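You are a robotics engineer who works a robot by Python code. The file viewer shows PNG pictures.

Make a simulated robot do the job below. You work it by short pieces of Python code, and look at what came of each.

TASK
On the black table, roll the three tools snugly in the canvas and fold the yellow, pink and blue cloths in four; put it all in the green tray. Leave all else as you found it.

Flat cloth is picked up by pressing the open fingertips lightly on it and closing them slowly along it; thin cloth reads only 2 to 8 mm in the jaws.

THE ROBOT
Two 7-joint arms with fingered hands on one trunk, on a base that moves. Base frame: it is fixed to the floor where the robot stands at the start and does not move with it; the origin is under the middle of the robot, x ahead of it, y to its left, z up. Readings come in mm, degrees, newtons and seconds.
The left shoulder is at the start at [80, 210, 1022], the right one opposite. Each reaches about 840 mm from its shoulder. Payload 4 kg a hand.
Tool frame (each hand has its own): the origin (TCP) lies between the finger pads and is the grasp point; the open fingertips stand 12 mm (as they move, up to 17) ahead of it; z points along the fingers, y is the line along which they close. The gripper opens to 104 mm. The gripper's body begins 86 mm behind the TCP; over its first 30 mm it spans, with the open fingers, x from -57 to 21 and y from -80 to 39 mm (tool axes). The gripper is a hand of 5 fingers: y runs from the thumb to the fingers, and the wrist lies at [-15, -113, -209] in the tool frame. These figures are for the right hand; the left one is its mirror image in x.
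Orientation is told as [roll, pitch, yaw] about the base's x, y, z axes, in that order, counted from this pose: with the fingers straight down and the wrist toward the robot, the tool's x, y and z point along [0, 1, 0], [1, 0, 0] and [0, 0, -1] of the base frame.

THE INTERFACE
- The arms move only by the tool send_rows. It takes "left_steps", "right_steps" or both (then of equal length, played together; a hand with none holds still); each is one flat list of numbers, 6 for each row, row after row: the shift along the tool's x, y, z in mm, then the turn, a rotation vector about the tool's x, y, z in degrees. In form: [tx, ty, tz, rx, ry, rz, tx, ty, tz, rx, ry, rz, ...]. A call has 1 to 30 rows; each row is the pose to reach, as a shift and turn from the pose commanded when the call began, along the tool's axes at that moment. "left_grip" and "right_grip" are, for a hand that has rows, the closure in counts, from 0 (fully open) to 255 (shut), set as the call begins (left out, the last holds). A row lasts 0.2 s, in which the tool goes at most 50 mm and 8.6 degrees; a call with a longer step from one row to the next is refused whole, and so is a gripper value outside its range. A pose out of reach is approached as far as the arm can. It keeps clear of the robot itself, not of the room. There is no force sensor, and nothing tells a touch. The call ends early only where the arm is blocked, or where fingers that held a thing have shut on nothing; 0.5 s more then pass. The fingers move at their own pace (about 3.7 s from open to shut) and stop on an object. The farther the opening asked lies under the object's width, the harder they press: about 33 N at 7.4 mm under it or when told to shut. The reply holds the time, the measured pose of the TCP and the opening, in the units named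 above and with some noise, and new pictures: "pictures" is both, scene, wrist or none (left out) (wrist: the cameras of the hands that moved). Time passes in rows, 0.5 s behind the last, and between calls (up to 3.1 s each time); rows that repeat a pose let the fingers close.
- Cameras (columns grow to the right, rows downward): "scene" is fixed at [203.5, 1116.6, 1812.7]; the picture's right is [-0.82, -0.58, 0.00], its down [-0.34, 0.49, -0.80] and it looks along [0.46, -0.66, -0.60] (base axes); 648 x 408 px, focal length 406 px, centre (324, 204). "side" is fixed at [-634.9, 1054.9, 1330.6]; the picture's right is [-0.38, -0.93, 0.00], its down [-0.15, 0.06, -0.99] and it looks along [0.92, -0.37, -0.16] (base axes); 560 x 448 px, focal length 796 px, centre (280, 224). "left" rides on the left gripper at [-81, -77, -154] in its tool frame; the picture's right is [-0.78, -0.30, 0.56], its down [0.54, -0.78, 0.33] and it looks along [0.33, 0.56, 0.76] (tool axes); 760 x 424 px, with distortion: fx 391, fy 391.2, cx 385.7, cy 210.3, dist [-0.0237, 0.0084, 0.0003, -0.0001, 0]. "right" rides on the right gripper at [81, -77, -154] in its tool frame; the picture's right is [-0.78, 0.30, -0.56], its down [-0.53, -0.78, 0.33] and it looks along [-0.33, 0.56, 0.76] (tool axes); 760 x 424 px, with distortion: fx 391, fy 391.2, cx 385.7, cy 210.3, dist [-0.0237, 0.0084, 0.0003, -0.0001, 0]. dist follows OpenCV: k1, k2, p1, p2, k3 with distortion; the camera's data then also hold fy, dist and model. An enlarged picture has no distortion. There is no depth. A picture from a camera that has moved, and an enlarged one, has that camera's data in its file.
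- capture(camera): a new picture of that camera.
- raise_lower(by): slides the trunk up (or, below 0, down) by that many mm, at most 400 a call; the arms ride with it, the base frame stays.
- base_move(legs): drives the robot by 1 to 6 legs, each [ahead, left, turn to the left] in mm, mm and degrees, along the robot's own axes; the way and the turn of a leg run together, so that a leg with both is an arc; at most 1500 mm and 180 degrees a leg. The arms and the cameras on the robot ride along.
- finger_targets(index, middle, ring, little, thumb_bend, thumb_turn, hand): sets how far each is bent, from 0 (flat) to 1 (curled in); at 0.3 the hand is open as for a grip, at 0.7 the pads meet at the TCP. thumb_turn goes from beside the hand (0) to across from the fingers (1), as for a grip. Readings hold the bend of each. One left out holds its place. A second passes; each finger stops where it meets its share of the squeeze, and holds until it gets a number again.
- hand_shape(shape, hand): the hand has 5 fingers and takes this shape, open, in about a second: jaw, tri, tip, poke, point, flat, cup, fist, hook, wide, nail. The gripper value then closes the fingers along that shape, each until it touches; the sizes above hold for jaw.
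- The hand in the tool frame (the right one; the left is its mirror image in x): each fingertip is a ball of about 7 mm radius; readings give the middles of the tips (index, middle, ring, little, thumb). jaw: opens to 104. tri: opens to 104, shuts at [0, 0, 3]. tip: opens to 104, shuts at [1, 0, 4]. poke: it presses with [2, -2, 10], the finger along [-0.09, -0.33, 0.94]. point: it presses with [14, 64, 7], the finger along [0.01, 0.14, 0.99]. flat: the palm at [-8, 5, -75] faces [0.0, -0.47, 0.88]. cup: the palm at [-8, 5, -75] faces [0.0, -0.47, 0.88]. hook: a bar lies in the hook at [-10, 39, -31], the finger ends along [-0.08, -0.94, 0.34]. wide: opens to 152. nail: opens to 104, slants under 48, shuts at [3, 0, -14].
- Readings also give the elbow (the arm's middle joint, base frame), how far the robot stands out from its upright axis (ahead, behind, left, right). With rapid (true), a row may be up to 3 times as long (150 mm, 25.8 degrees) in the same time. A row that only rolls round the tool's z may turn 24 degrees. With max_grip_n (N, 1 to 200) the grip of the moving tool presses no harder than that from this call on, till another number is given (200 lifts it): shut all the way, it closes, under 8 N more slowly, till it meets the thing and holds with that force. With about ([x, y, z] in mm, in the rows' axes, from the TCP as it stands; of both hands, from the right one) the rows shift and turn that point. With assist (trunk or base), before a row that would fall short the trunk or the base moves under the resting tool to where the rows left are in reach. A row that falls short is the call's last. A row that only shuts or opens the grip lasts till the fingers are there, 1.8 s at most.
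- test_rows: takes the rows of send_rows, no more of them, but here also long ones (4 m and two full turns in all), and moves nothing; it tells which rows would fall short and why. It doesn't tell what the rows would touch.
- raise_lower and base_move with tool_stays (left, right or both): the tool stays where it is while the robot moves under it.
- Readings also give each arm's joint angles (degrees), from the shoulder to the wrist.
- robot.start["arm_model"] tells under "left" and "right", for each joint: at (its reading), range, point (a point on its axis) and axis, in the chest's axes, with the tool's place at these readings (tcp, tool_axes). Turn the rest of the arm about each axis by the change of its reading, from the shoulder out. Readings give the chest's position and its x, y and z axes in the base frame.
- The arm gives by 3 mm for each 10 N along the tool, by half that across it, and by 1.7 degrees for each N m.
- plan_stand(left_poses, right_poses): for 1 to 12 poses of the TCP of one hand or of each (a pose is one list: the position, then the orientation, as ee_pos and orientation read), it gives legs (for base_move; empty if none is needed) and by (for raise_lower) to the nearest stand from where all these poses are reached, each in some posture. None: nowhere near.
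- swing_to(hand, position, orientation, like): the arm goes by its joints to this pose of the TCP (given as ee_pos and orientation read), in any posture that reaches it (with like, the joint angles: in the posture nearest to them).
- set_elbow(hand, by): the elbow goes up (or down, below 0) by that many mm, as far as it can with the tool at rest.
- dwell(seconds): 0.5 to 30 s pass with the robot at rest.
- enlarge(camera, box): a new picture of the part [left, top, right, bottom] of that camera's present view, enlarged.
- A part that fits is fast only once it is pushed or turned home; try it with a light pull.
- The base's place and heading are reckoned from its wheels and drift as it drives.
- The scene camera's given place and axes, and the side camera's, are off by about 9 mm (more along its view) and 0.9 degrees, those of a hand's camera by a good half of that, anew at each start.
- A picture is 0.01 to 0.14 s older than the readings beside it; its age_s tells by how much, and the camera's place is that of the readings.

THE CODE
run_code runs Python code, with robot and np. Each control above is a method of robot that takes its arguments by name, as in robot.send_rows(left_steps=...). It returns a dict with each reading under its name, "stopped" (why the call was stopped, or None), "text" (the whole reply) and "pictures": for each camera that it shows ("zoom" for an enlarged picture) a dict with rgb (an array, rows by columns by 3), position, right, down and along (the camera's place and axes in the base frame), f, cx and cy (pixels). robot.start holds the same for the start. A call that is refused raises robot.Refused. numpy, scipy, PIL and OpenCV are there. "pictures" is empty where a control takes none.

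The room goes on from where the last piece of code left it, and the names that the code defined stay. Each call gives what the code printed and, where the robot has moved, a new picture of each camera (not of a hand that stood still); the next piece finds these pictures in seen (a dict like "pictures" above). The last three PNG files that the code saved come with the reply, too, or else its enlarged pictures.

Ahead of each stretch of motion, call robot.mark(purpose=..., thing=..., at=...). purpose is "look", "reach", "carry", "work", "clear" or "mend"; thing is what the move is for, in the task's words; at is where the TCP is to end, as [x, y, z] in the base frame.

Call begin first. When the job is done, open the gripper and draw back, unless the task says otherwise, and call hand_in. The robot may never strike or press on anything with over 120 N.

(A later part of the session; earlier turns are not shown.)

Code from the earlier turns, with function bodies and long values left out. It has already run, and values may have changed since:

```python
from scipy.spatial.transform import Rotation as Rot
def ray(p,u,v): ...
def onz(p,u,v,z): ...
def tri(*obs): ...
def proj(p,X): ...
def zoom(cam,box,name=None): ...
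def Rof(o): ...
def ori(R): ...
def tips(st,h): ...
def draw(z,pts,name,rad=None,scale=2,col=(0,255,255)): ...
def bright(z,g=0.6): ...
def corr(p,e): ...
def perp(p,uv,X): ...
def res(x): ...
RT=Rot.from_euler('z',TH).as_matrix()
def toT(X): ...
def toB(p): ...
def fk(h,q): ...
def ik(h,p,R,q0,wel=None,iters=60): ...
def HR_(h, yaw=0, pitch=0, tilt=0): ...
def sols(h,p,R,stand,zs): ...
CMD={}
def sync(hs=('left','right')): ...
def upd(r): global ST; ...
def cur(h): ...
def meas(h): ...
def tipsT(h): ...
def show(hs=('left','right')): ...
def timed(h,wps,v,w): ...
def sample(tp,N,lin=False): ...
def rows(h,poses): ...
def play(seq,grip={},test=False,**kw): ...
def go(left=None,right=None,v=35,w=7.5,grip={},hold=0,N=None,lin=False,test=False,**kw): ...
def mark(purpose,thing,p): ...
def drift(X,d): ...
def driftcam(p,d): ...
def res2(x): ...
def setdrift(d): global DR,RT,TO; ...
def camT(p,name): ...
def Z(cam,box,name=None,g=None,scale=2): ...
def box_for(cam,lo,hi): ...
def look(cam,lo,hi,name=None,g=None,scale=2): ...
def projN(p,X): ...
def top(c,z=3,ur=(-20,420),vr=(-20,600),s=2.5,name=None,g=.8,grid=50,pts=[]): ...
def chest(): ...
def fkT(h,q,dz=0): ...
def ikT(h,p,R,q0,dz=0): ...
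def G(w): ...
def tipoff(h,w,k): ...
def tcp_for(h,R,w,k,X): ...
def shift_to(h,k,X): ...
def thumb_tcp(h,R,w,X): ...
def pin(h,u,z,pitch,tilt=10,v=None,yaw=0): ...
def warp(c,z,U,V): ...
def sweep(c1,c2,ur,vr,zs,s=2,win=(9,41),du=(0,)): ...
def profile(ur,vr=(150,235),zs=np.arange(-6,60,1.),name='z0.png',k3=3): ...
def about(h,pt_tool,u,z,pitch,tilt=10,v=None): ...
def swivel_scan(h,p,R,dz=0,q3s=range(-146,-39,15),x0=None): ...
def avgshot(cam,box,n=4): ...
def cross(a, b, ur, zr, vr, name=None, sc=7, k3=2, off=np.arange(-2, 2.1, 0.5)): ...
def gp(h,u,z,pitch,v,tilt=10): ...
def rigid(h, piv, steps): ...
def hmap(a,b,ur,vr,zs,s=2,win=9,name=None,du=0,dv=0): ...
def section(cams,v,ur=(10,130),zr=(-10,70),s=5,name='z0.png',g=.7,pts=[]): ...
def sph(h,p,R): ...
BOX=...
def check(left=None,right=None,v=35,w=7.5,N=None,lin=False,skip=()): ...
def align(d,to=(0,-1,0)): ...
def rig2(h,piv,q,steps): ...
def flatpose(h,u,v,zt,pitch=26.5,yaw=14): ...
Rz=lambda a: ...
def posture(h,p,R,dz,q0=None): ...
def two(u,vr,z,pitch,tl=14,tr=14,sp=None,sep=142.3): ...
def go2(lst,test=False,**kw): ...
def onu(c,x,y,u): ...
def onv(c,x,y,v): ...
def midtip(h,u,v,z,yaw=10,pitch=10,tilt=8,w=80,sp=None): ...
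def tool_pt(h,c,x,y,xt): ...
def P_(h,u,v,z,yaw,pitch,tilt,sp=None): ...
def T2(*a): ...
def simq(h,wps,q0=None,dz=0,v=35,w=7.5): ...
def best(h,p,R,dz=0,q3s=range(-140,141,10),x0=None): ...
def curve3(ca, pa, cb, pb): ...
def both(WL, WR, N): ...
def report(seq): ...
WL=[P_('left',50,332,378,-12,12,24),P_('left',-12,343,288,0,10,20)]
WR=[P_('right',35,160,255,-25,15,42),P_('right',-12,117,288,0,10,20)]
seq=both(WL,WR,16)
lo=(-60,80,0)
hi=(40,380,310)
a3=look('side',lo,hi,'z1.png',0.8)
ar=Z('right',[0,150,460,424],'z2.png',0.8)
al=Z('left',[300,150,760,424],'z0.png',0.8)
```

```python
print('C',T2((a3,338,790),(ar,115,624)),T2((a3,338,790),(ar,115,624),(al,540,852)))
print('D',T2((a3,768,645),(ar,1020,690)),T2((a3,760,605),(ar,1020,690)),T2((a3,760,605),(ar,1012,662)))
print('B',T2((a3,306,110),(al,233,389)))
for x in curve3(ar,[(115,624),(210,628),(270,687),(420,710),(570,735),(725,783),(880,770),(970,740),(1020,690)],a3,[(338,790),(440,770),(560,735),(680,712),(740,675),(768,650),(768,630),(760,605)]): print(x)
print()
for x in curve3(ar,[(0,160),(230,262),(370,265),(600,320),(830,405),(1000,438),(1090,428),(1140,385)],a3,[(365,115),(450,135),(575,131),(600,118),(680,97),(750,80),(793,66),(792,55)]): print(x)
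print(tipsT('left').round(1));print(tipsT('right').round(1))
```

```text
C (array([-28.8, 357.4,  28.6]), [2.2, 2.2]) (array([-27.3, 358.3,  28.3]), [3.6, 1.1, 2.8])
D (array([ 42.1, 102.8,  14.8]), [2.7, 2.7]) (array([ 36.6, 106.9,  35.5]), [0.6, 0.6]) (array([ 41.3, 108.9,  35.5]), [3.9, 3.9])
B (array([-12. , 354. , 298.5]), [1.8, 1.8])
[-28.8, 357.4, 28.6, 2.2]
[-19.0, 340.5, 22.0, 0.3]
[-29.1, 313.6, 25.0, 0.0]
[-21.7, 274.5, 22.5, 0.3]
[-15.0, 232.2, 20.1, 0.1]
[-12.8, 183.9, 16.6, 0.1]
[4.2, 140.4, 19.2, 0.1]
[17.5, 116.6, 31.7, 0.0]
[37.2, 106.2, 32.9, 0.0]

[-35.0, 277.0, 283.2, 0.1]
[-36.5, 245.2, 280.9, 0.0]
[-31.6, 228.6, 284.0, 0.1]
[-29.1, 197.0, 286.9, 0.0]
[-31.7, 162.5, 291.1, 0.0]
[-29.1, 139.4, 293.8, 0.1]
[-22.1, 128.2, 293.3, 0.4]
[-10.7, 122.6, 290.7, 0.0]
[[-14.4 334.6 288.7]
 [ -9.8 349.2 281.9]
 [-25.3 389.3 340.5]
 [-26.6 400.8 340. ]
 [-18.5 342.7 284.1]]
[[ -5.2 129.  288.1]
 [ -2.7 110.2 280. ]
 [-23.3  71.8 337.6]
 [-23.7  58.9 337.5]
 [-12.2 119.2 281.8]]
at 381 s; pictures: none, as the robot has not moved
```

```python
WL=[P_('left',-32,346,285,0,10,20),P_('left',-30,346,180,0,12,18),P_('left',70,346,95,0,15,14),P_('left',170,346,45,0,15,12),P_('left',235,346,22,0,15,12)]
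WR=[P_('right',-32,114,285,-25,10,20),P_('right',-30,114,180,-25,12,18),P_('right',70,114,95,-25,15,14),P_('right',170,114,45,-22,15,12),P_('right',235,114,22,-20,15,12)]
seq=both(WL,WR,24);report(seq)
play(seq,test=True)
for h,w in(('left',WL),('right',WR)):
    print(h);simq(h,w)
```

```text
rows 24 span 228 232 {'hands': (52, 20, (0, 0)), 'ltable': (43, 23, 8), 'rtable': (43, 23, 8)}
left hand would fall short: row 22, 23, 24 (row 22: joint 1 at its end (1 is at the shoulder); short by 21.0 mm and 0.0 degrees; another posture of the arm reaches the last pose; with assist the robot looks for a place from which the rows are in reach)
left fingertips at the last pose, as now bent (base frame): [[866.0, 790.0, 822.0], [868.0, 807.0, 817.0], [838.0, 831.0, 880.0], [834.0, 843.0, 881.0], [860.0, 798.0, 818.0]]
right fingertips at the last pose, as now bent (base frame): [[933.0, 587.0, 825.0], [933.0, 567.0, 820.0], [905.0, 540.0, 880.0], [902.0, 527.0, 883.0], [925.0, 577.0, 821.0]]
left
1 [-32. 346. 247.] [ 70. -50. -24. 132.  33. -73. -59.] margin 15 err 0.0 elbow [-356.  185.  425.]
3 [-29. 346. 173.] [ 69. -48. -19. 117.  41. -63. -71.] margin 17 err 0.0 elbow [-354.  191.  417.]
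5 [ 17. 346. 126.] [ 73. -41. -27. 104.  41. -54. -73.] margin 24 err 0.0 elbow [-335.  210.  390.]
7 [ 80. 346.  89.] [ 81. -33. -41.  90.  39. -44. -71.] margin 25 err 0.0 elbow [-305.  241.  358.]
9 [141. 346.  58.] [ 97. -25. -62.  74.  37. -35. -68.] margin 9 err 0.0 elbow [-266.  274.  336.]
11 [203. 346.  32.] [105. -13. -90.  64.  41. -17. -52.] margin 2 err 29.4 elbow [-268.  339.  311.]
12 [235. 346.  22.] [105. -15. -90.  62.  45. -12. -58.] margin 2 err 58.7 elbow [-266.  332.  313.]
right
1 [-27. 115. 287.] [-105.  -45.   33.  137.  154.   85.  -78.] margin 2 err 0.0 elbow [-214. -227.  401.]
3 [-32. 114. 279.] [-105.  -34.   29.  134.  145.   97.  -75.] margin 2 err 0.0 elbow [-223. -189.  365.]
5 [-31. 114. 202.] [-105.  -36.   23.  120.  142.   89.  -63.] margin 2 err 0.0 elbow [-220. -195.  370.]
7 [-10. 114. 147.] [-105.  -33.   25.  107.  140.   82.  -60.] margin 2 err 0.0 elbow [-224. -182.  359.]
9 [ 53. 114. 105.] [-105.  -25.   38.   93.  139.   69.  -67.] margin 2 err 0.0 elbow [-237. -148.  337.]
11 [111. 114.  72.] [-105.  -14.   55.   79.  134.   53.  -77.] margin 2 err 0.0 elbow [-257.  -93.  314.]
13 [172. 114.  44.] [-79.  10.  67.  63. 117.  27. -99.] margin 27 err 0.0 elbow [-273.   40.  306.]
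15 [235. 114.  22.] [-50.  25.  59.  43.  95.  14. -97.] margin 41 err 0.0 elbow [-203.   91.  326.]
at 381 s; pictures: scene, side
```

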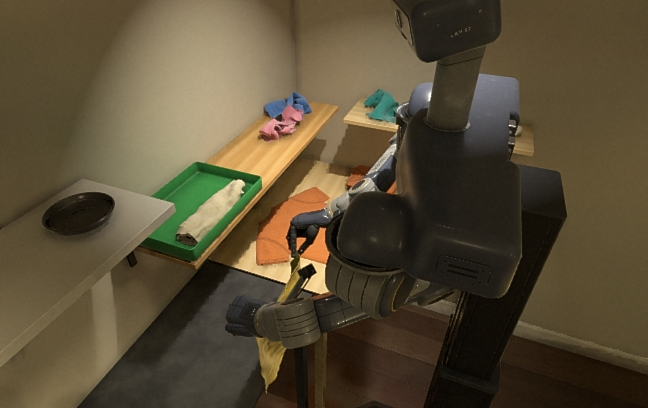

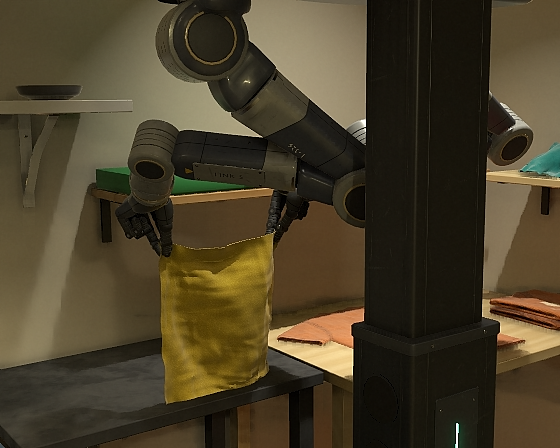

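```python
mark('carry','yellow cloth',(235,230,22))
r=upd(robot.set_elbow(hand='left',by=-60));print(r['text'][:300]);show()
```

```text
t: 381.4
left_ee_pos: [626.7, 736.3, 1088.7]
left_orientation: [-20.0, -9.8, 13.8]
left_opening: 0.0
left_shape: tri
left_bend: [0.72, 0.71, 1.0, 1.0, 0.7, 1.0]
left_fingertips: [[-7.5, -2.0, 2.5], [8.7, 1.4, 4.5], [25.8, -3.7, -65.9], [36.7, -5.0, -69.6], [1.4, -6.8, 3.3]]
left_joint angles: [72.7,
left t 381.4 pos [-12.1 342.4 288.7] err [-0.1 -0.6  0.7] rot err [-0.   0.2  0.2] open 0.0 elbow [-344.  198.  408.] q [ 73. -46. -36. 137.  22. -79. -46.]
right t 381.4 pos [ -6.6 118.4 287.3] err [ 5.4  1.4 -0.7] rot err [ 1.4 -1.1 -1.7] open 0.0 elbow [-198. -264.  461.] q [-107.  -59.   40.  136.  163.   64.  -78.]
at 381 s; pictures: scene, side
```

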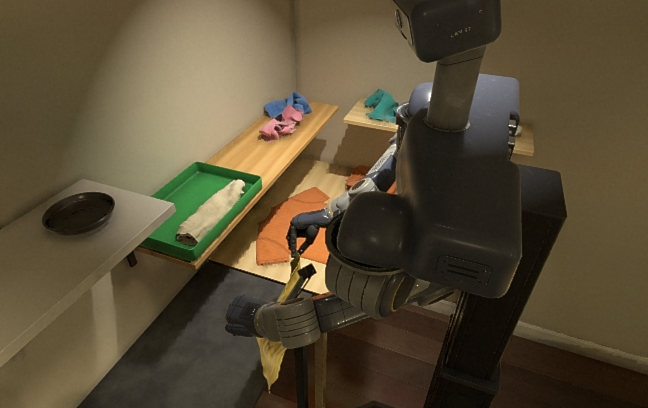

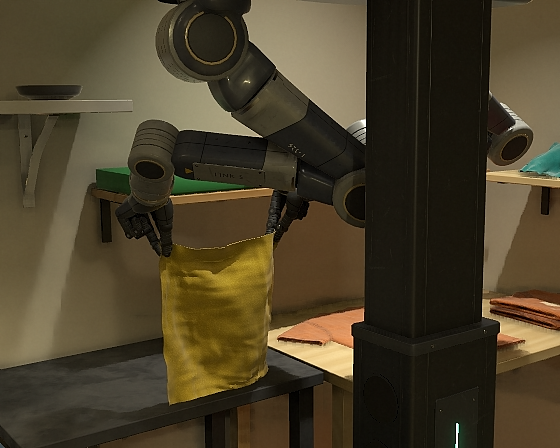

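```python
print(r['text'][600:]);print(r['stopped'])
```

```text
ht_fingertips: [[10.1, 1.4, 3.4], [-10.4, 3.0, 4.5], [-24.8, -4.9, -65.8], [-36.9, -4.9, -70.4], [-1.0, -6.3, 4.3]]
right_joint angles: [-106.6, -58.9, 39.8, 135.9, 163.3, 64.0, -77.8]
right_elbow: [589.0, 103.0, 1261.0]
trunk travel left (down, up): [-778.0, 62.0]
robot x, y, heading: [334.8, 522.6, 13.9]
stands out: [380.0, 270.0, 300.0, 530.0]
chest position: [338.0, 521.0, 1402.8]
chest axes: [[0.9698, 0.2441, -0.0011], [-0.2441, 0.9698, 0.0009], [0.0013, -0.0006, 1.0]]
None
at 381 s; pictures: none, as the robot has not moved
```

```python
seq=both([P_('left',-34,347,288,0,10,20)],[P_('right',-34,113,288,-28,10,20)],6);report(seq)
play(seq);show()
```

```text
rows 6 span 227 234 {'hands': (94, 5, (0, 0))}
left t 383.1 pos [-34.2 347.2 288.6] err [-0.2  0.2  0.6] rot err [-0.   0.1  0.2] open 0.0 elbow [-346.  185.  424.] q [ 72. -50. -29. 140.  27. -81. -52.]
right t 383.1 pos [-28.7 115.8 286.5] err [ 5.3  2.8 -1.5] rot err [ 1.2 -1.3 -1.2] open 0.0 elbow [-279. -162.  345.] q [-86. -28.  17. 134. 137.  94. -81.]
at 383 s; pictures: scene, right, left, side
```

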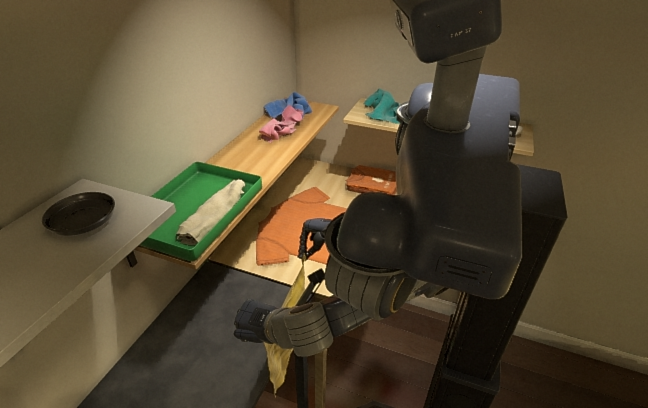

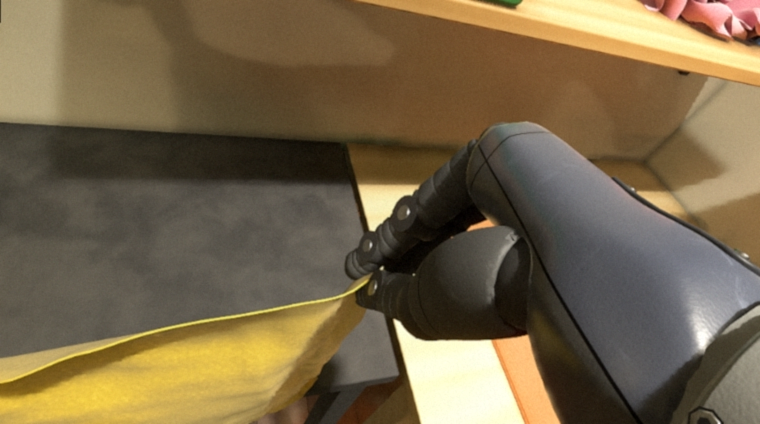

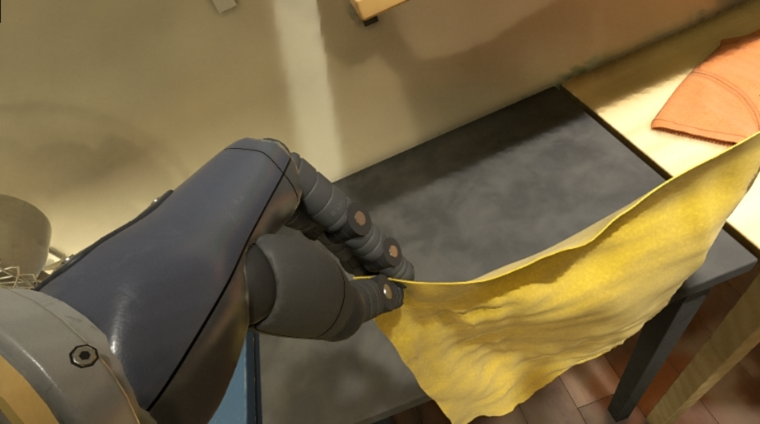

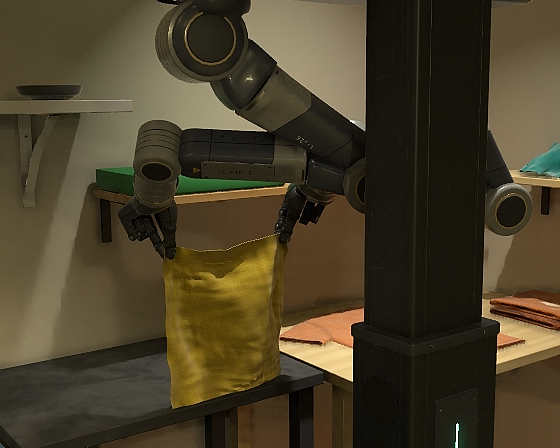

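```python
lo=(-80,80,0);hi=(40,380,310)
a3=look('side',lo,hi,'z1.png',0.8)
ar=Z('right',[0,150,460,424],'z2.png',0.8)
a2=look('scene',lo,hi,'z0.png',0.8)
```

```text
at 384 s; pictures: z1.png, z2.png, z0.png
```

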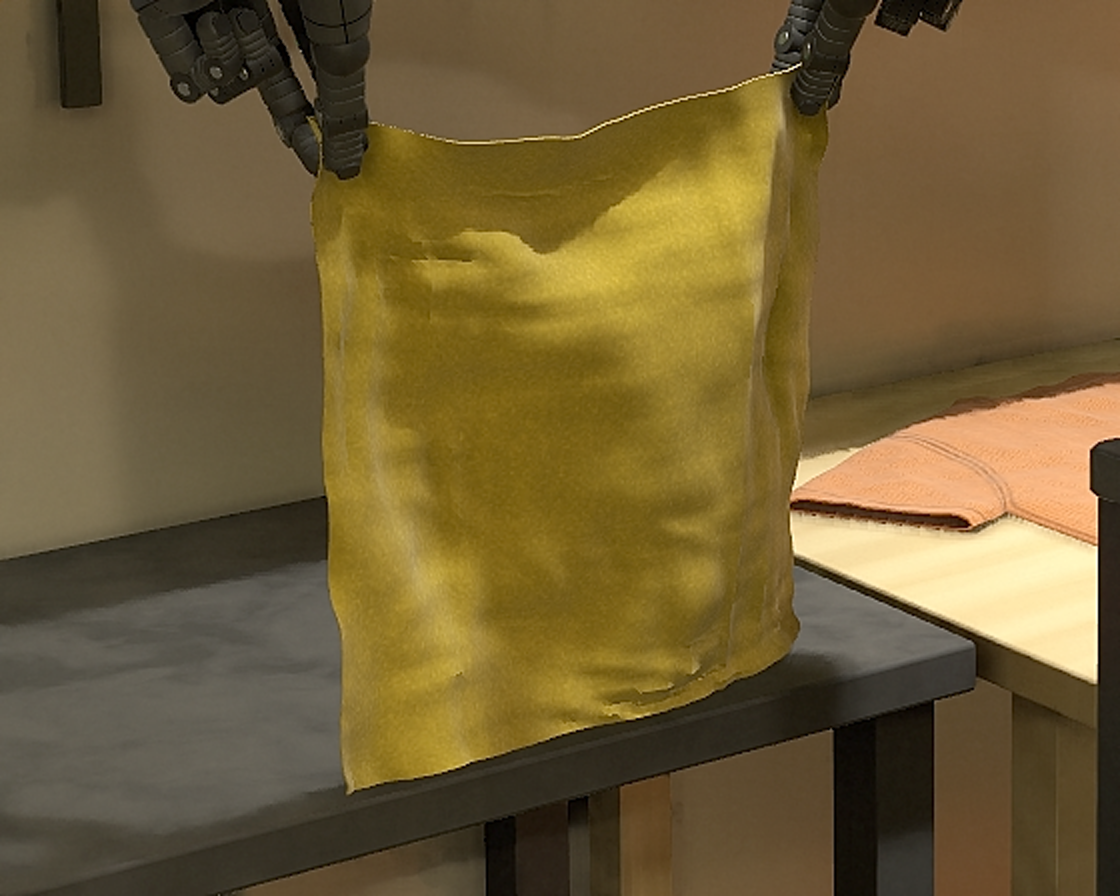

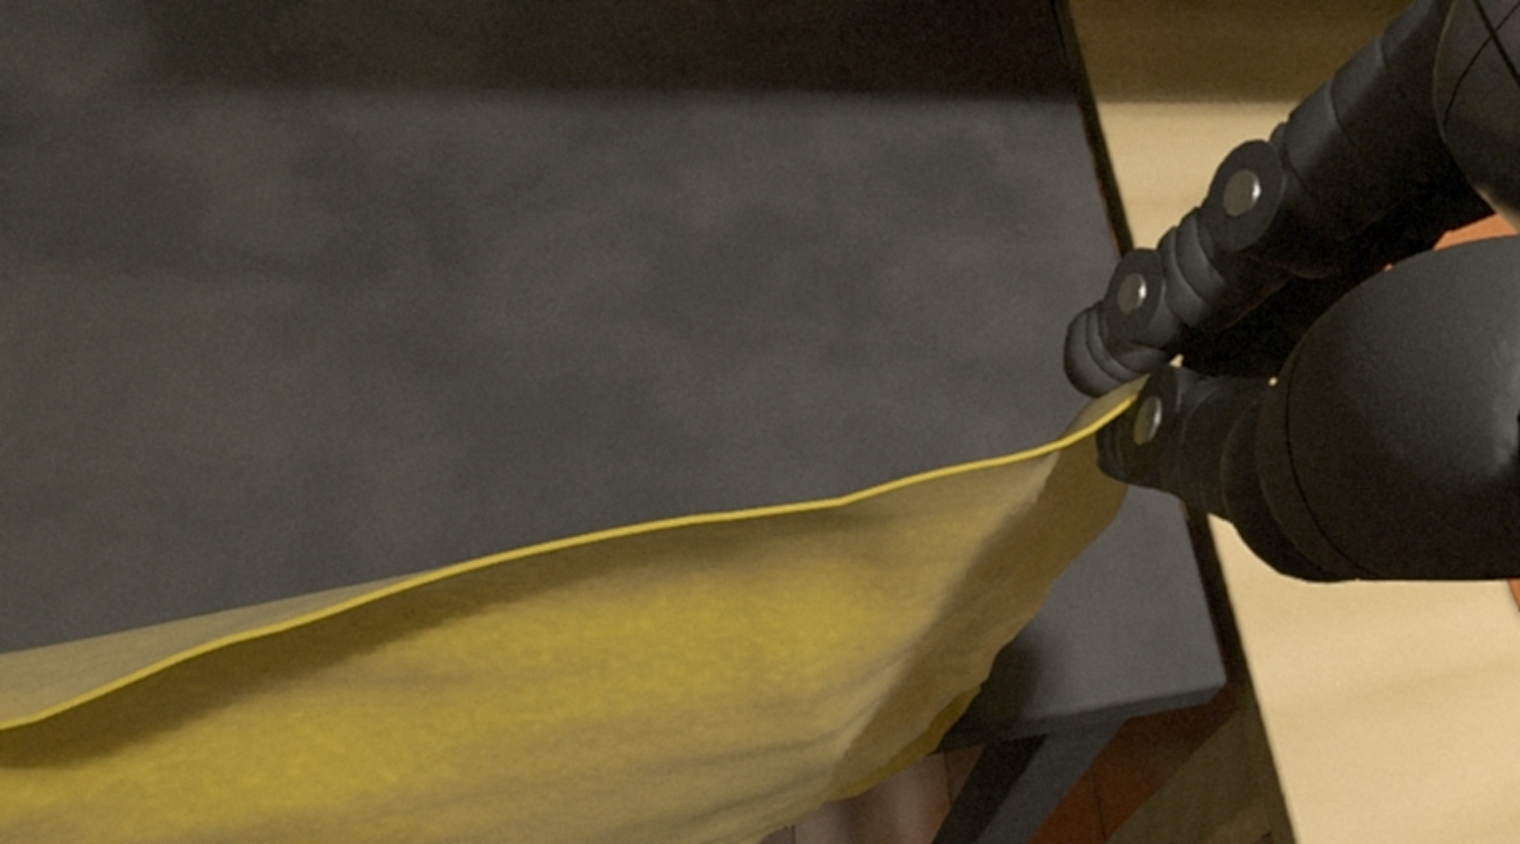

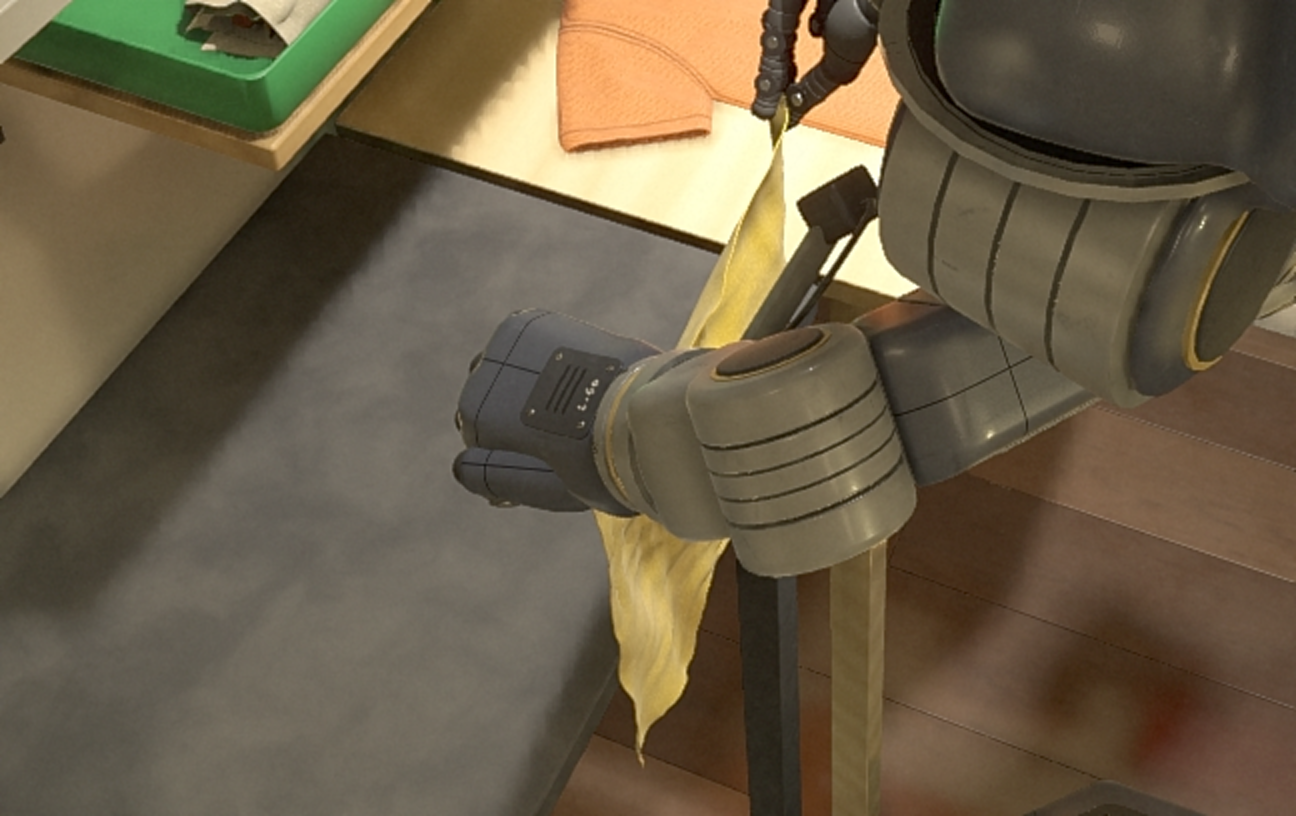

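```python
print(T2((a3,793,612),(ar,978,690)),T2((a3,797,632),(ar,978,690)),T2((a3,797,632),(ar,960,720)),T2((a3,348,794),(a2,642,765)))
WL=[P_('left',-50,347,270,0,8,20),P_('left',-52,347,225,0,10,18),P_('left',-20,347,165,0,12,16),P_('left',70,347,100,0,15,14)]
WR=[P_('right',-60,112,272,-28,8,20),P_('right',-60,112,226,-28,10,18),P_('right',-24,112,166,-28,12,16),P_('right',66,112,101,-25,15,14)]
seq=both(WL,WR,14);report(seq)
play(seq,test=True)
```

```text
(array([  4.4, 101.1,  34.4]), [0.3, 0.3]) (array([ 7. , 98.2, 23.5]), [0.6, 0.6]) (array([ -3. , 105.8,  28. ]), [1.0, 1.0]) (array([-49.2, 357.3,  25.9]), [0.2, 0.2])
rows 14 span 235 235 {'hands': (61, 13, (0, 0))}
every row is in reach
left fingertips at the last pose, as now bent (base frame): [[705.0, 752.0, 900.0], [707.0, 768.0, 895.0], [677.0, 795.0, 956.0], [673.0, 807.0, 957.0], [699.0, 760.0, 896.0]]
right fingertips at the last pose, as now bent (base frame): [[768.0, 547.0, 901.0], [766.0, 528.0, 896.0], [736.0, 501.0, 955.0], [732.0, 488.0, 957.0], [759.0, 538.0, 896.0]]
at 384 s; pictures: scene, side
```

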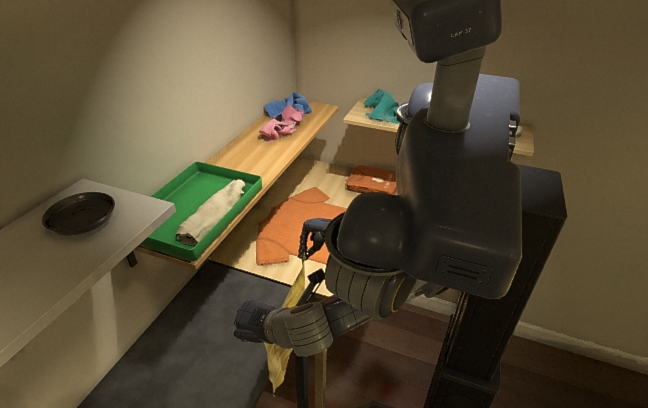

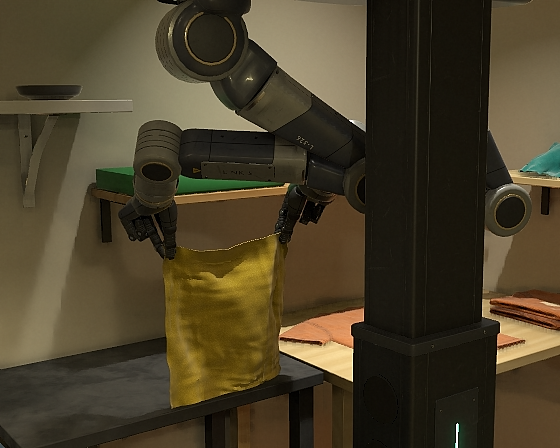

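```python
WL=[P_('left',-48,347,276,0,8,20,8),P_('left',-50,347,225,0,10,18,18),P_('left',-20,347,165,0,12,16,28),P_('left',70,347,100,0,15,14,28)]
WR=[P_('right',-61,112,280,-28,8,20,8),P_('right',-61,112,226,-28,10,18,18),P_('right',-24,112,166,-28,12,16,28),P_('right',66,112,101,-25,15,14,28)]
seq=both(WL,WR,None);report(seq)
play(seq);show()
for x in best('left',*cur('left'),q3s=range(-100,61,15)): print(x)
```

```text
rows 14 span 234 235 {'hands': (61, 13, (0, 0))}
left t 387.7 pos [ 69.5 347.6 100.5] err [-0.5  0.6  0.5] rot err [-0.  -0.2 -0.1] open 0.0 elbow [-301.  224.  371.] q [ 83. -37. -38.  94.  39. -48. -75.]
right t 387.7 pos [ 75.2 116.1 101.9] err [9.2 4.1 0.9] rot err [ 1.6 -1.  -1.4] open 0.0 elbow [-278. -112.  321.] q [-87. -17.  34.  89. 133.  60. -73.]
([42, -23, -25, 93, 39, -33, -45], 42, [-371, 328, 334])
([16, -20, -10, 93, 34, -27, -29], 46, [-383, 381, 328])
([-8, -20, 5, 93, 26, -23, -12], 46, [-385, 426, 327])
at 388 s; pictures: scene, right, left, side
```

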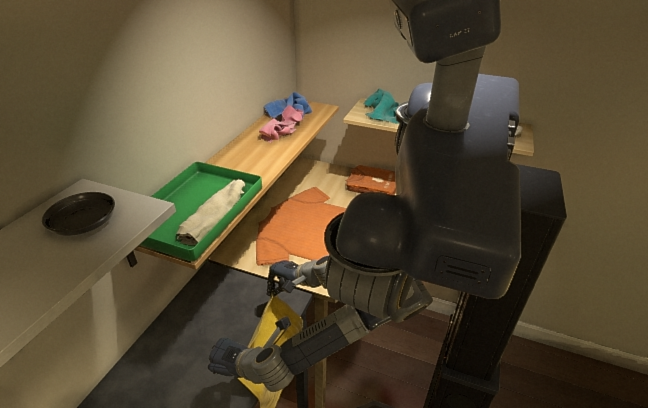

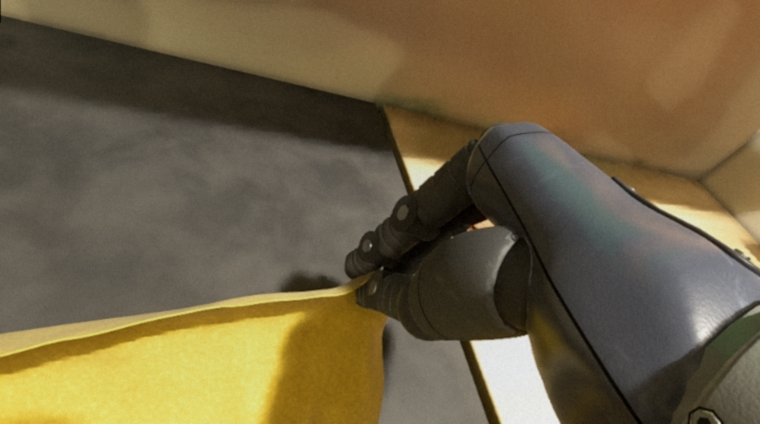

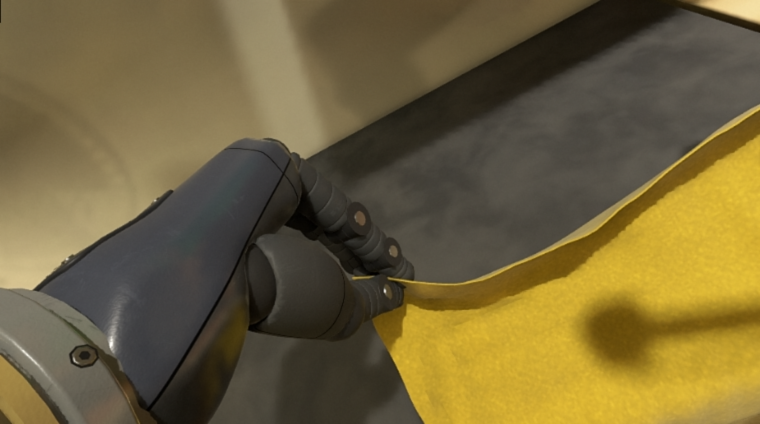

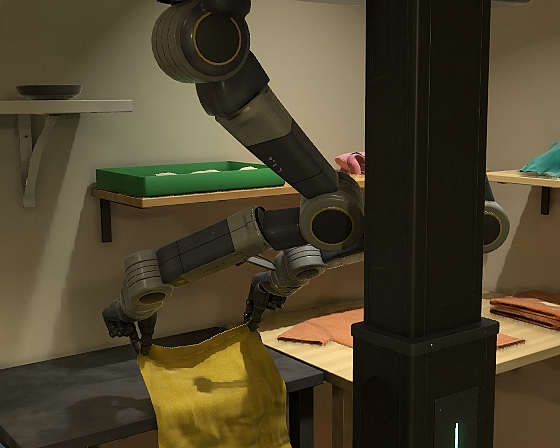

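```python
sync(['right']);p,R=cur('right');CMD['right']=(toB(p-np.array([1.0,-0.3,0.6])),RT@R)
r=upd(robot.set_elbow(hand='left',by=-44));show()
```

```text
left t 390.2 pos [ 70.5 347.5 100.9] err [0.5 0.5 0.9] rot err [-0.1 -0.2 -0. ] open 0.0 elbow [-377.  345.  331.] q [ 34. -22. -21.  94.  38. -31. -41.]
right t 390.2 pos [ 75.  116.6 102.1] err [0.8 0.2 0.8] rot err [-0.  0.  0.] open 0.0 elbow [-278. -112.  321.] q [-87. -17.  34.  90. 133.  60. -74.]
at 390 s; pictures: scene, side
```

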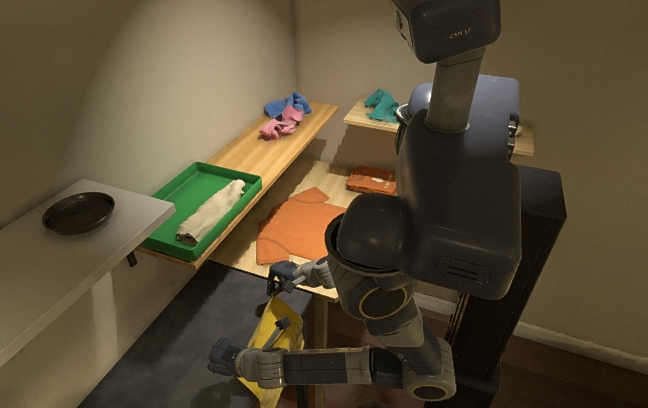

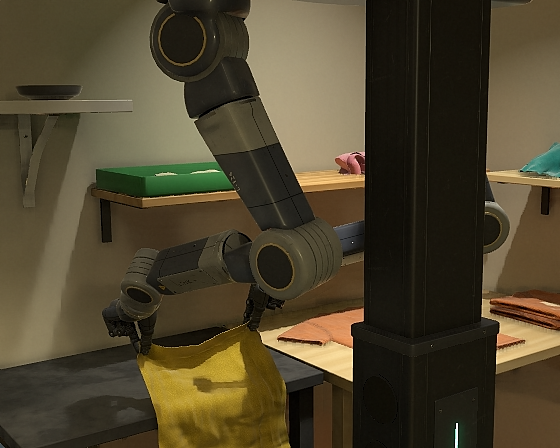

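```python
WL=[P_('left',145,347,50,0,15,14,25),P_('left',208,347,26,0,12,12,20)]
WR=[P_('right',145,113,50,-24,15,14,25),P_('right',208,113,26,-22,12,12,20)]
seq=both(WL,WR,None);report(seq)
a={h+'_steps':rows(h,s) for h,s in seq.items()}
t=robot.test_rows(**a)['text'];print(t)
if t.startswith('every row'):
    play(seq);show()
```

```text
rows 7 span 232 234 {'hands': (57, 6, (0, 0))}
every row is in reach
left fingertips at the last pose, as now bent (base frame): [[839.0, 785.0, 827.0], [841.0, 801.0, 821.0], [814.0, 826.0, 884.0], [810.0, 838.0, 886.0], [833.0, 793.0, 822.0]]
right fingertips at the last pose, as now bent (base frame): [[898.0, 575.0, 825.0], [897.0, 555.0, 821.0], [873.0, 529.0, 883.0], [869.0, 517.0, 886.0], [890.0, 565.0, 821.0]]
left t 392.4 pos [207.5 347.9  27.4] err [-0.5  0.9  1.4] rot err [ 0.1 -0.1  0.3] open 0.0 elbow [-227.  443.  306.] q [ 23.  12. -34.  56.  22. -16.  -2.]
right t 392.4 pos [208.7 112.8  27.3] err [ 0.7 -0.2  1.3] rot err [-0.4  0.1 -0.2] open 0.0 elbow [-232.   80.  316.] q [ -59.   20.   61.   53.  116.   21. -110.]
at 392 s; pictures: scene, right, left, side
```

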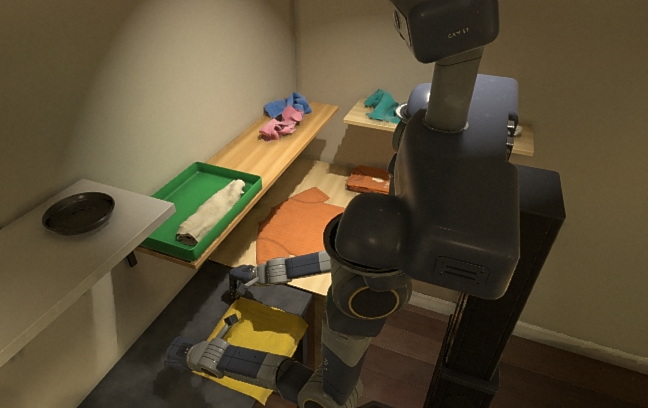

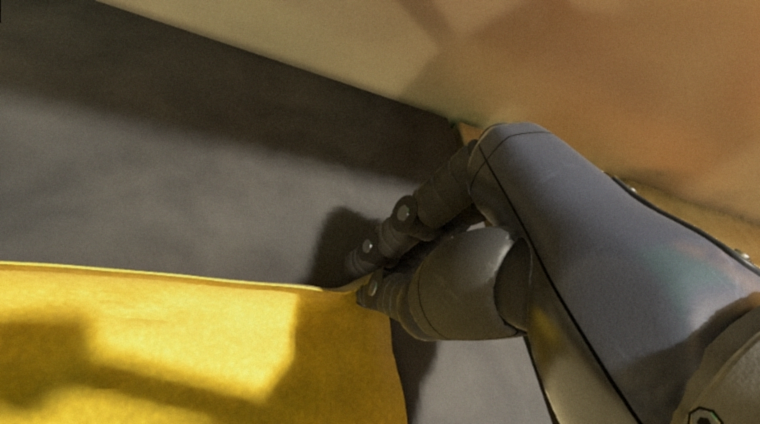

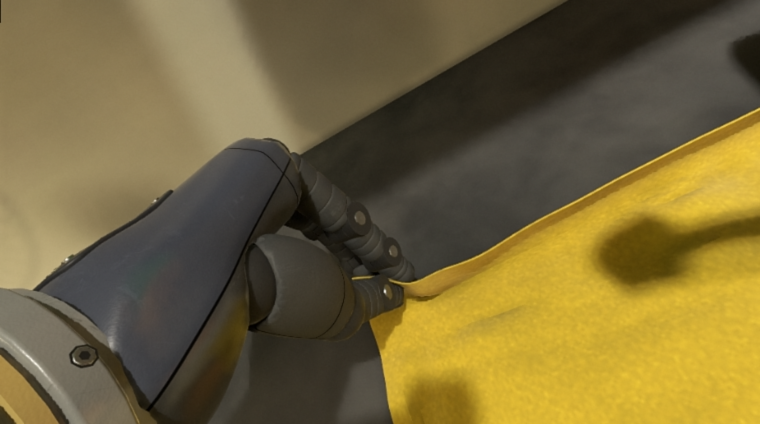

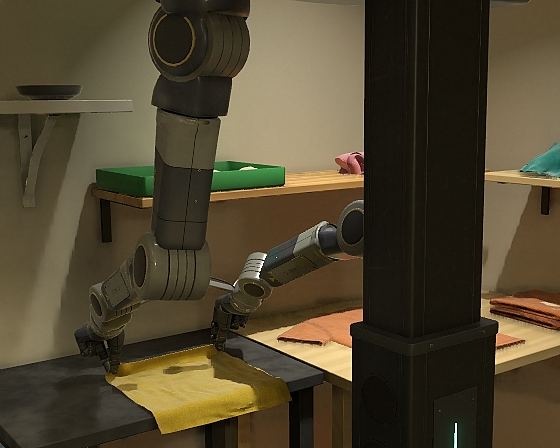

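```python
lo=(-50,80,-50);hi=(230,380,50)
a3=look('side',lo,hi,'z1.png',0.8)
a2=look('scene',lo,hi,'z0.png',0.8)
top(a2,1,(-80,260),(60,400),2.5,'z2.png',grid=20)
```

```text
at 394 s; pictures: z1.png, z0.png, z2.png
```

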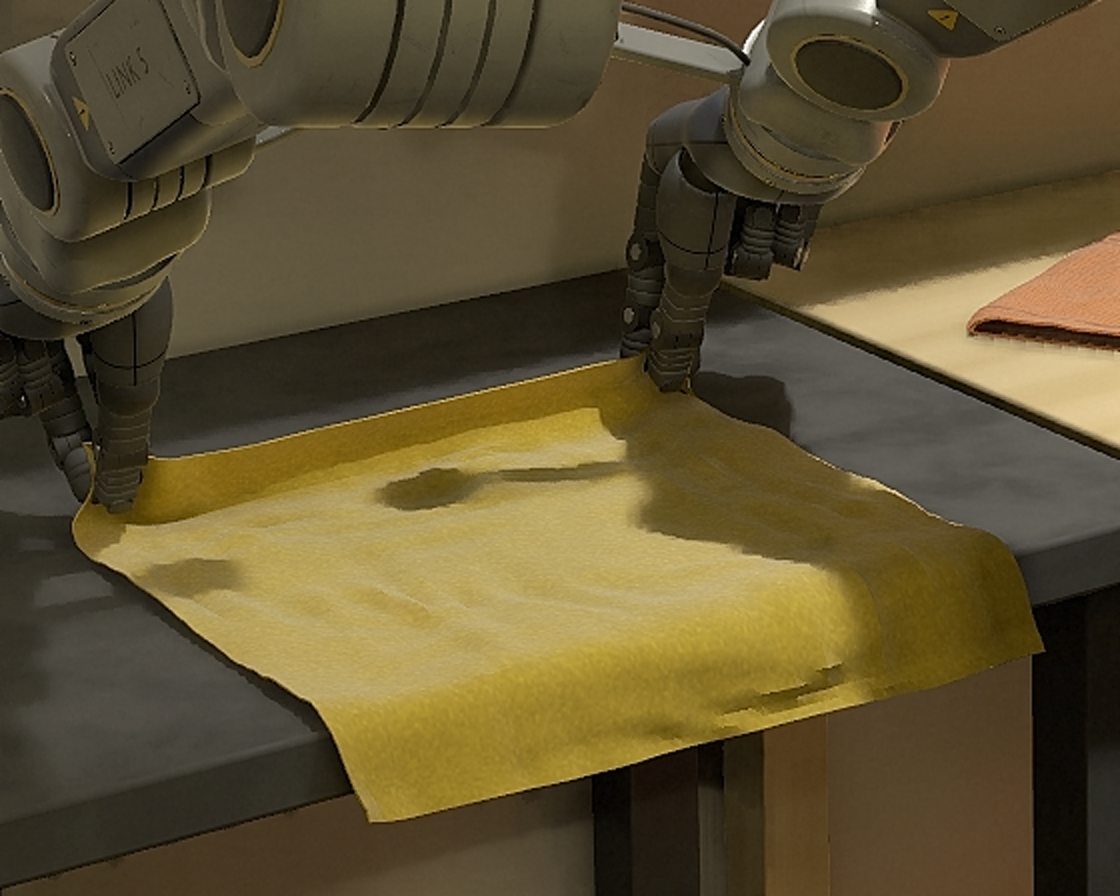

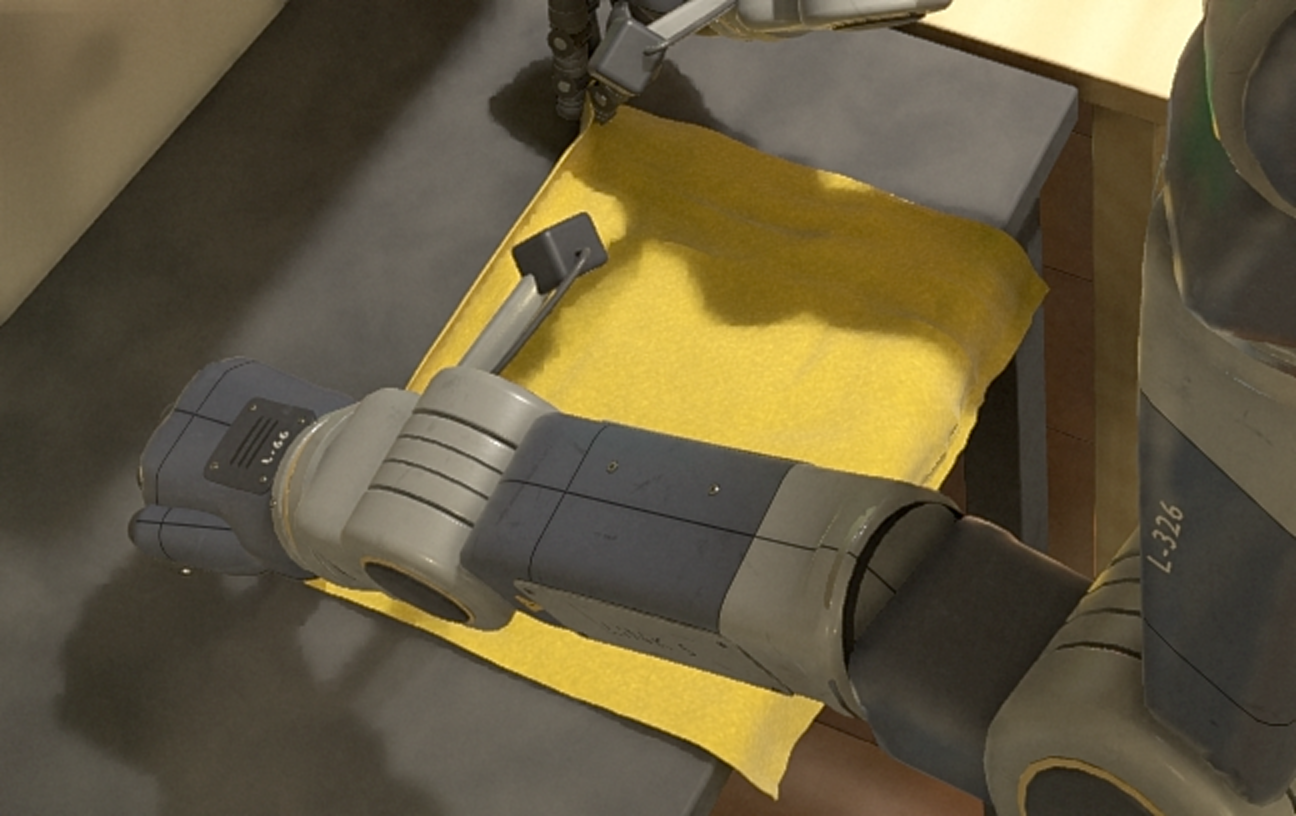

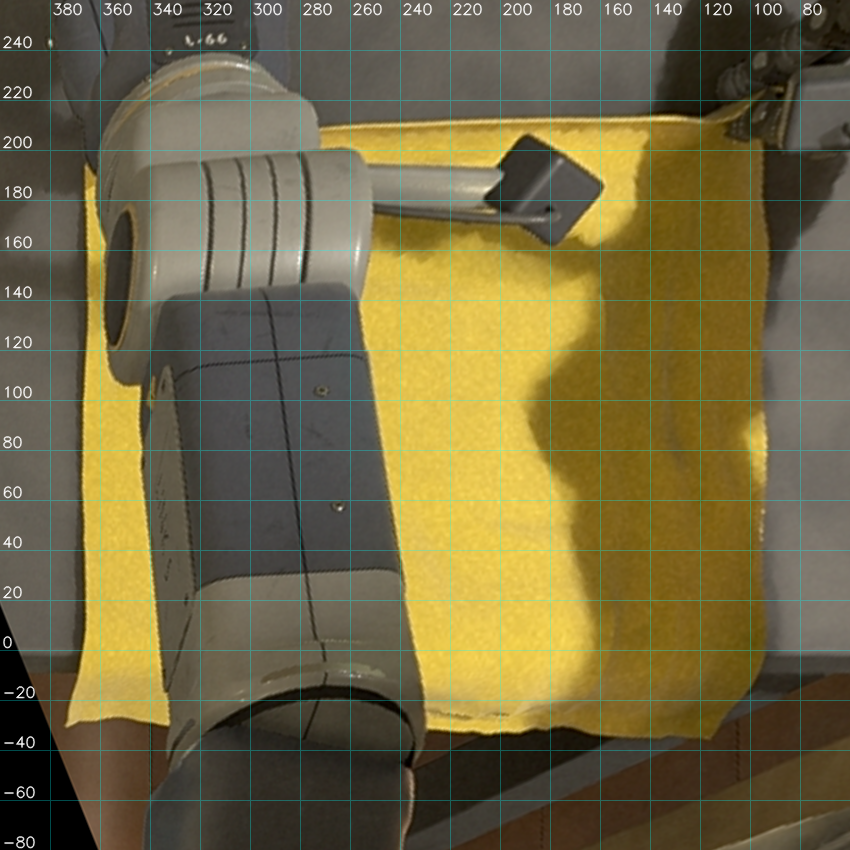

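```python
C=T2((a2,777,798),(a3,370,822));D=T2((a2,1048,290),(a3,1045,652));print(C,D)
print([onv(a3,x/2,y/2,365).round(1) for x,y in [(85,445),(93,490),(73,530),(90,560),(130,578),(200,635),(270,680),(315,706),(340,760),(370,822)]])
print([onv(a3,x/2,y/2,96).round(1) for x,y in [(690,392),(730,420),(780,437),(860,477),(950,520),(990,533),(1015,560),(1045,652)]])
```

```text
(array([-22.1, 361.8, -25.8]), [0.1, 0.1]) (array([-26. ,  95.9, -29.3]), [0.4, 0.4])
[array([188.8, 365. ,  43.3]), array([183.2, 365. ,  28. ]), array([203. , 365. ,   7.3]), array([188.5, 365. ,   0.2]), array([153.4, 365. ,   4. ]), array([ 96. , 365. ,   0.9]), array([ 41.7, 365. ,   2.3]), array([  8.4, 365. ,   4.2]), array([ -8.6, 365. ,  -8.6]), array([-28.7, 365. , -22.6])]
[array([214.2,  96. ,   4.4]), array([184. ,  96. ,   0.8]), array([147.3,  96. ,   3.8]), array([91.3, 96. ,  3.2]), array([32. , 96. ,  3.4]), array([ 6.7, 96. ,  5.8]), array([-8.7, 96. ,  0.1]), array([-26.8,  96. , -28.8])]
at 394 s; pictures: none, as the robot has not moved
```

```python
def PR_(h,u,v,z,yaw,pitch,tilt,roll,sp=None):
    # roll>0: like turning outward about the fingers' own axis
    s=1 if h=='right' else -1
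    R=HR_(h,yaw,pitch,tilt)@Rot.from_euler('z',s*roll,degrees=True).as_matrix()
    r=(np.array([u,v,z],float),R);return r if sp is None else r+(sp,)
def inreach(seq):
    ok=True
    a={h+'_steps':rows(h,s[:30]) for h,s in seq.items()}
    t=robot.test_rows(**a)['text'];ok=t.startswith('every row')
    if not ok: print(t.split('\nleft fingertips')[0].split('\nright fingertips')[0])
    return ok
prof=[(222,26,12,12),(205,52,14,20),(160,88,18,24),(105,98,24,24),(50,68,32,22),(12,36,38,16),(-7,17,40,10)]
WL=[PR_('left',u,348,z,0,p,12,0,sp) for u,z,p,sp in prof]
WR=[PR_('right',u+(4 if i==0 else 2 if i==1 else 0),112,z,0,p,12,22,sp) for i,(u,z,p,sp) in enumerate(prof)]
seq=both(WL,WR,None);report(seq);print(inreach(seq))
print(np.degrees(Rot.from_matrix(WR[0][1]@cur('right')[1].T).as_rotvec()))
simq('right',WR);simq('left',WL)
```

```text
rows 17 span 236 236 {'hands': (71, 0, (0, 0)), 'rtable': (36, 16, 8), 'ltable': (40, 16, 8)}
True
[5.2 3.6 0.9]
1 [224. 112.  29.] [ -48.   21.   53.   51.  141.   21. -132.] margin 23 err 0.0 elbow [-210.   76.  318.]
3 [194. 112.  65.] [ -61.   11.   52.   67.  144.   28. -123.] margin 19 err 0.0 elbow [-256.   37.  305.]
5 [154. 112.  90.] [ -69.   -3.   44.   79.  140.   35. -102.] margin 24 err 0.0 elbow [-286.  -31.  303.]
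7 [108. 112.  98.] [-71. -15.  30.  85. 127.  42. -78.] margin 36 err 0.0 elbow [-301.  -93.  316.]
9 [ 67. 112.  81.] [-73. -20.  20.  82. 111.  49. -54.] margin 34 err 0.0 elbow [-303. -122.  327.]
11 [ 37. 112.  58.] [-76. -21.  13.  75. 101.  57. -38.] margin 31 err 0.0 elbow [-296. -128.  329.]
13 [ 14. 112.  38.] [-78. -19.   8.  66.  95.  64. -27.] margin 29 err 0.0 elbow [-289. -122.  325.]
15 [ -1. 112.  23.] [-78. -17.   5.  60.  94.  68. -22.] margin 28 err 0.0 elbow [-285. -113.  321.]
16 [ -7. 112.  17.] [-79. -16.   4.  57.  93.  70. -19.] margin 28 err 0.0 elbow [-283. -109.  320.]
1 [217. 348.  35.] [ 23.  14. -35.  55.  23. -16.  -2.] margin 52 err 0.0 elbow [-219.  445.  307.]
3 [187. 348.  70.] [ 28.   4. -33.  70.  23. -21. -10.] margin 67 err 0.0 elbow [-269.  423.  302.]
5 [148. 348.  92.] [ 28.  -8. -26.  81.  32. -21. -27.] margin 58 err 0.0 elbow [-320.  392.  308.]
7 [102. 348.  98.] [ 16. -17. -12.  86.  56. -15. -53.] margin 48 err 0.0 elbow [-371.  386.  322.]
9 [ 64. 348.  79.] [  30.  -25.  -15.   82.  101.  -23. -108.] margin 41 err 0.0 elbow [-393.  344.  339.]
11 [ 35. 348.  57.] [  40.  -28.  -14.   75.  113.  -36. -128.] margin 38 err 0.0 elbow [-389.  314.  346.]
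13 [ 13. 348.  37.] [  43.  -28.  -11.   66.  118.  -47. -138.] margin 34 err 0.0 elbow [-381.  307.  346.]
15 [ -2. 348.  23.] [  45.  -26.   -9.   61.  120.  -53. -143.] margin 29 err 0.0 elbow [-375.  307.  343.]
16 [ -7. 348.  17.] [  45.  -26.   -8.   58.  120.  -56. -145.] margin 27 err 0.0 elbow [-372.  309.  341.]
at 394 s; pictures: scene, side
```

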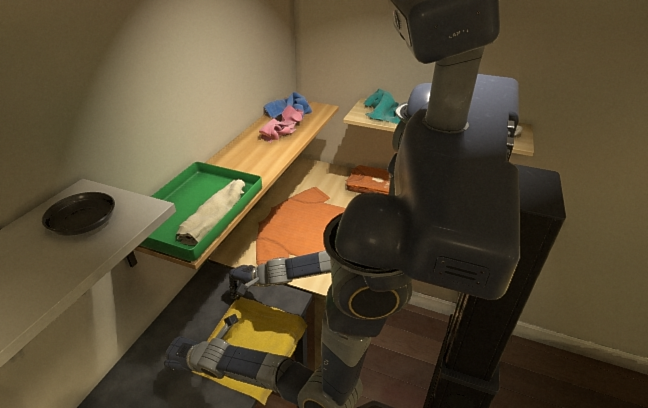

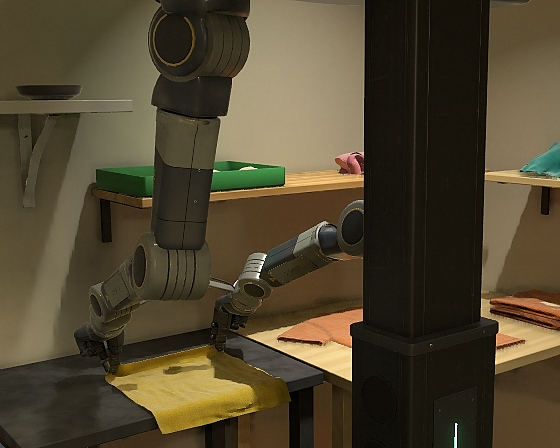

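```python
prof=[(222,26,12,12,6),(205,52,14,12,18),(160,88,18,12,24),(105,98,24,12,24),(50,68,32,12,22),(12,36,38,12,16),(-4,19,40,12,10)]
WL=[PR_('left',u,348,z,0,p,t,0,sp) for u,z,p,t,sp in prof]
WR=[PR_('right',u+(5 if i==0 else 3 if i==1 else 0),112,z,0,p,t,22,sp) for i,(u,z,p,t,sp) in enumerate(prof)]
seq=both(WL,WR,None);report(seq)
mark('work','yellow cloth',(-4,230,19))
if inreach(seq): play(seq);show()
```

```text
rows 19 span 235 236 {'hands': (64, 0, (0, 0)), 'rtable': (36, 18, 8), 'ltable': (40, 18, 8)}
left t 398.6 pos [ -4.  347.5  20. ] err [ 0.  -0.5  1. ] rot err [ 0.2 -0.1  0.2] open 0.0 elbow [-388.  330.  340.] q [  35.  -26.   -8.   59.  131.  -51. -148.]
right t 398.6 pos [ -3.7 111.5  19.9] err [ 0.3 -0.5  0.9] rot err [-0.2 -0.1 -0.1] open 0.0 elbow [-274. -111.  321.] q [-85. -17.   7.  58.  96.  72. -20.]
at 399 s; pictures: scene, right, left, side
```

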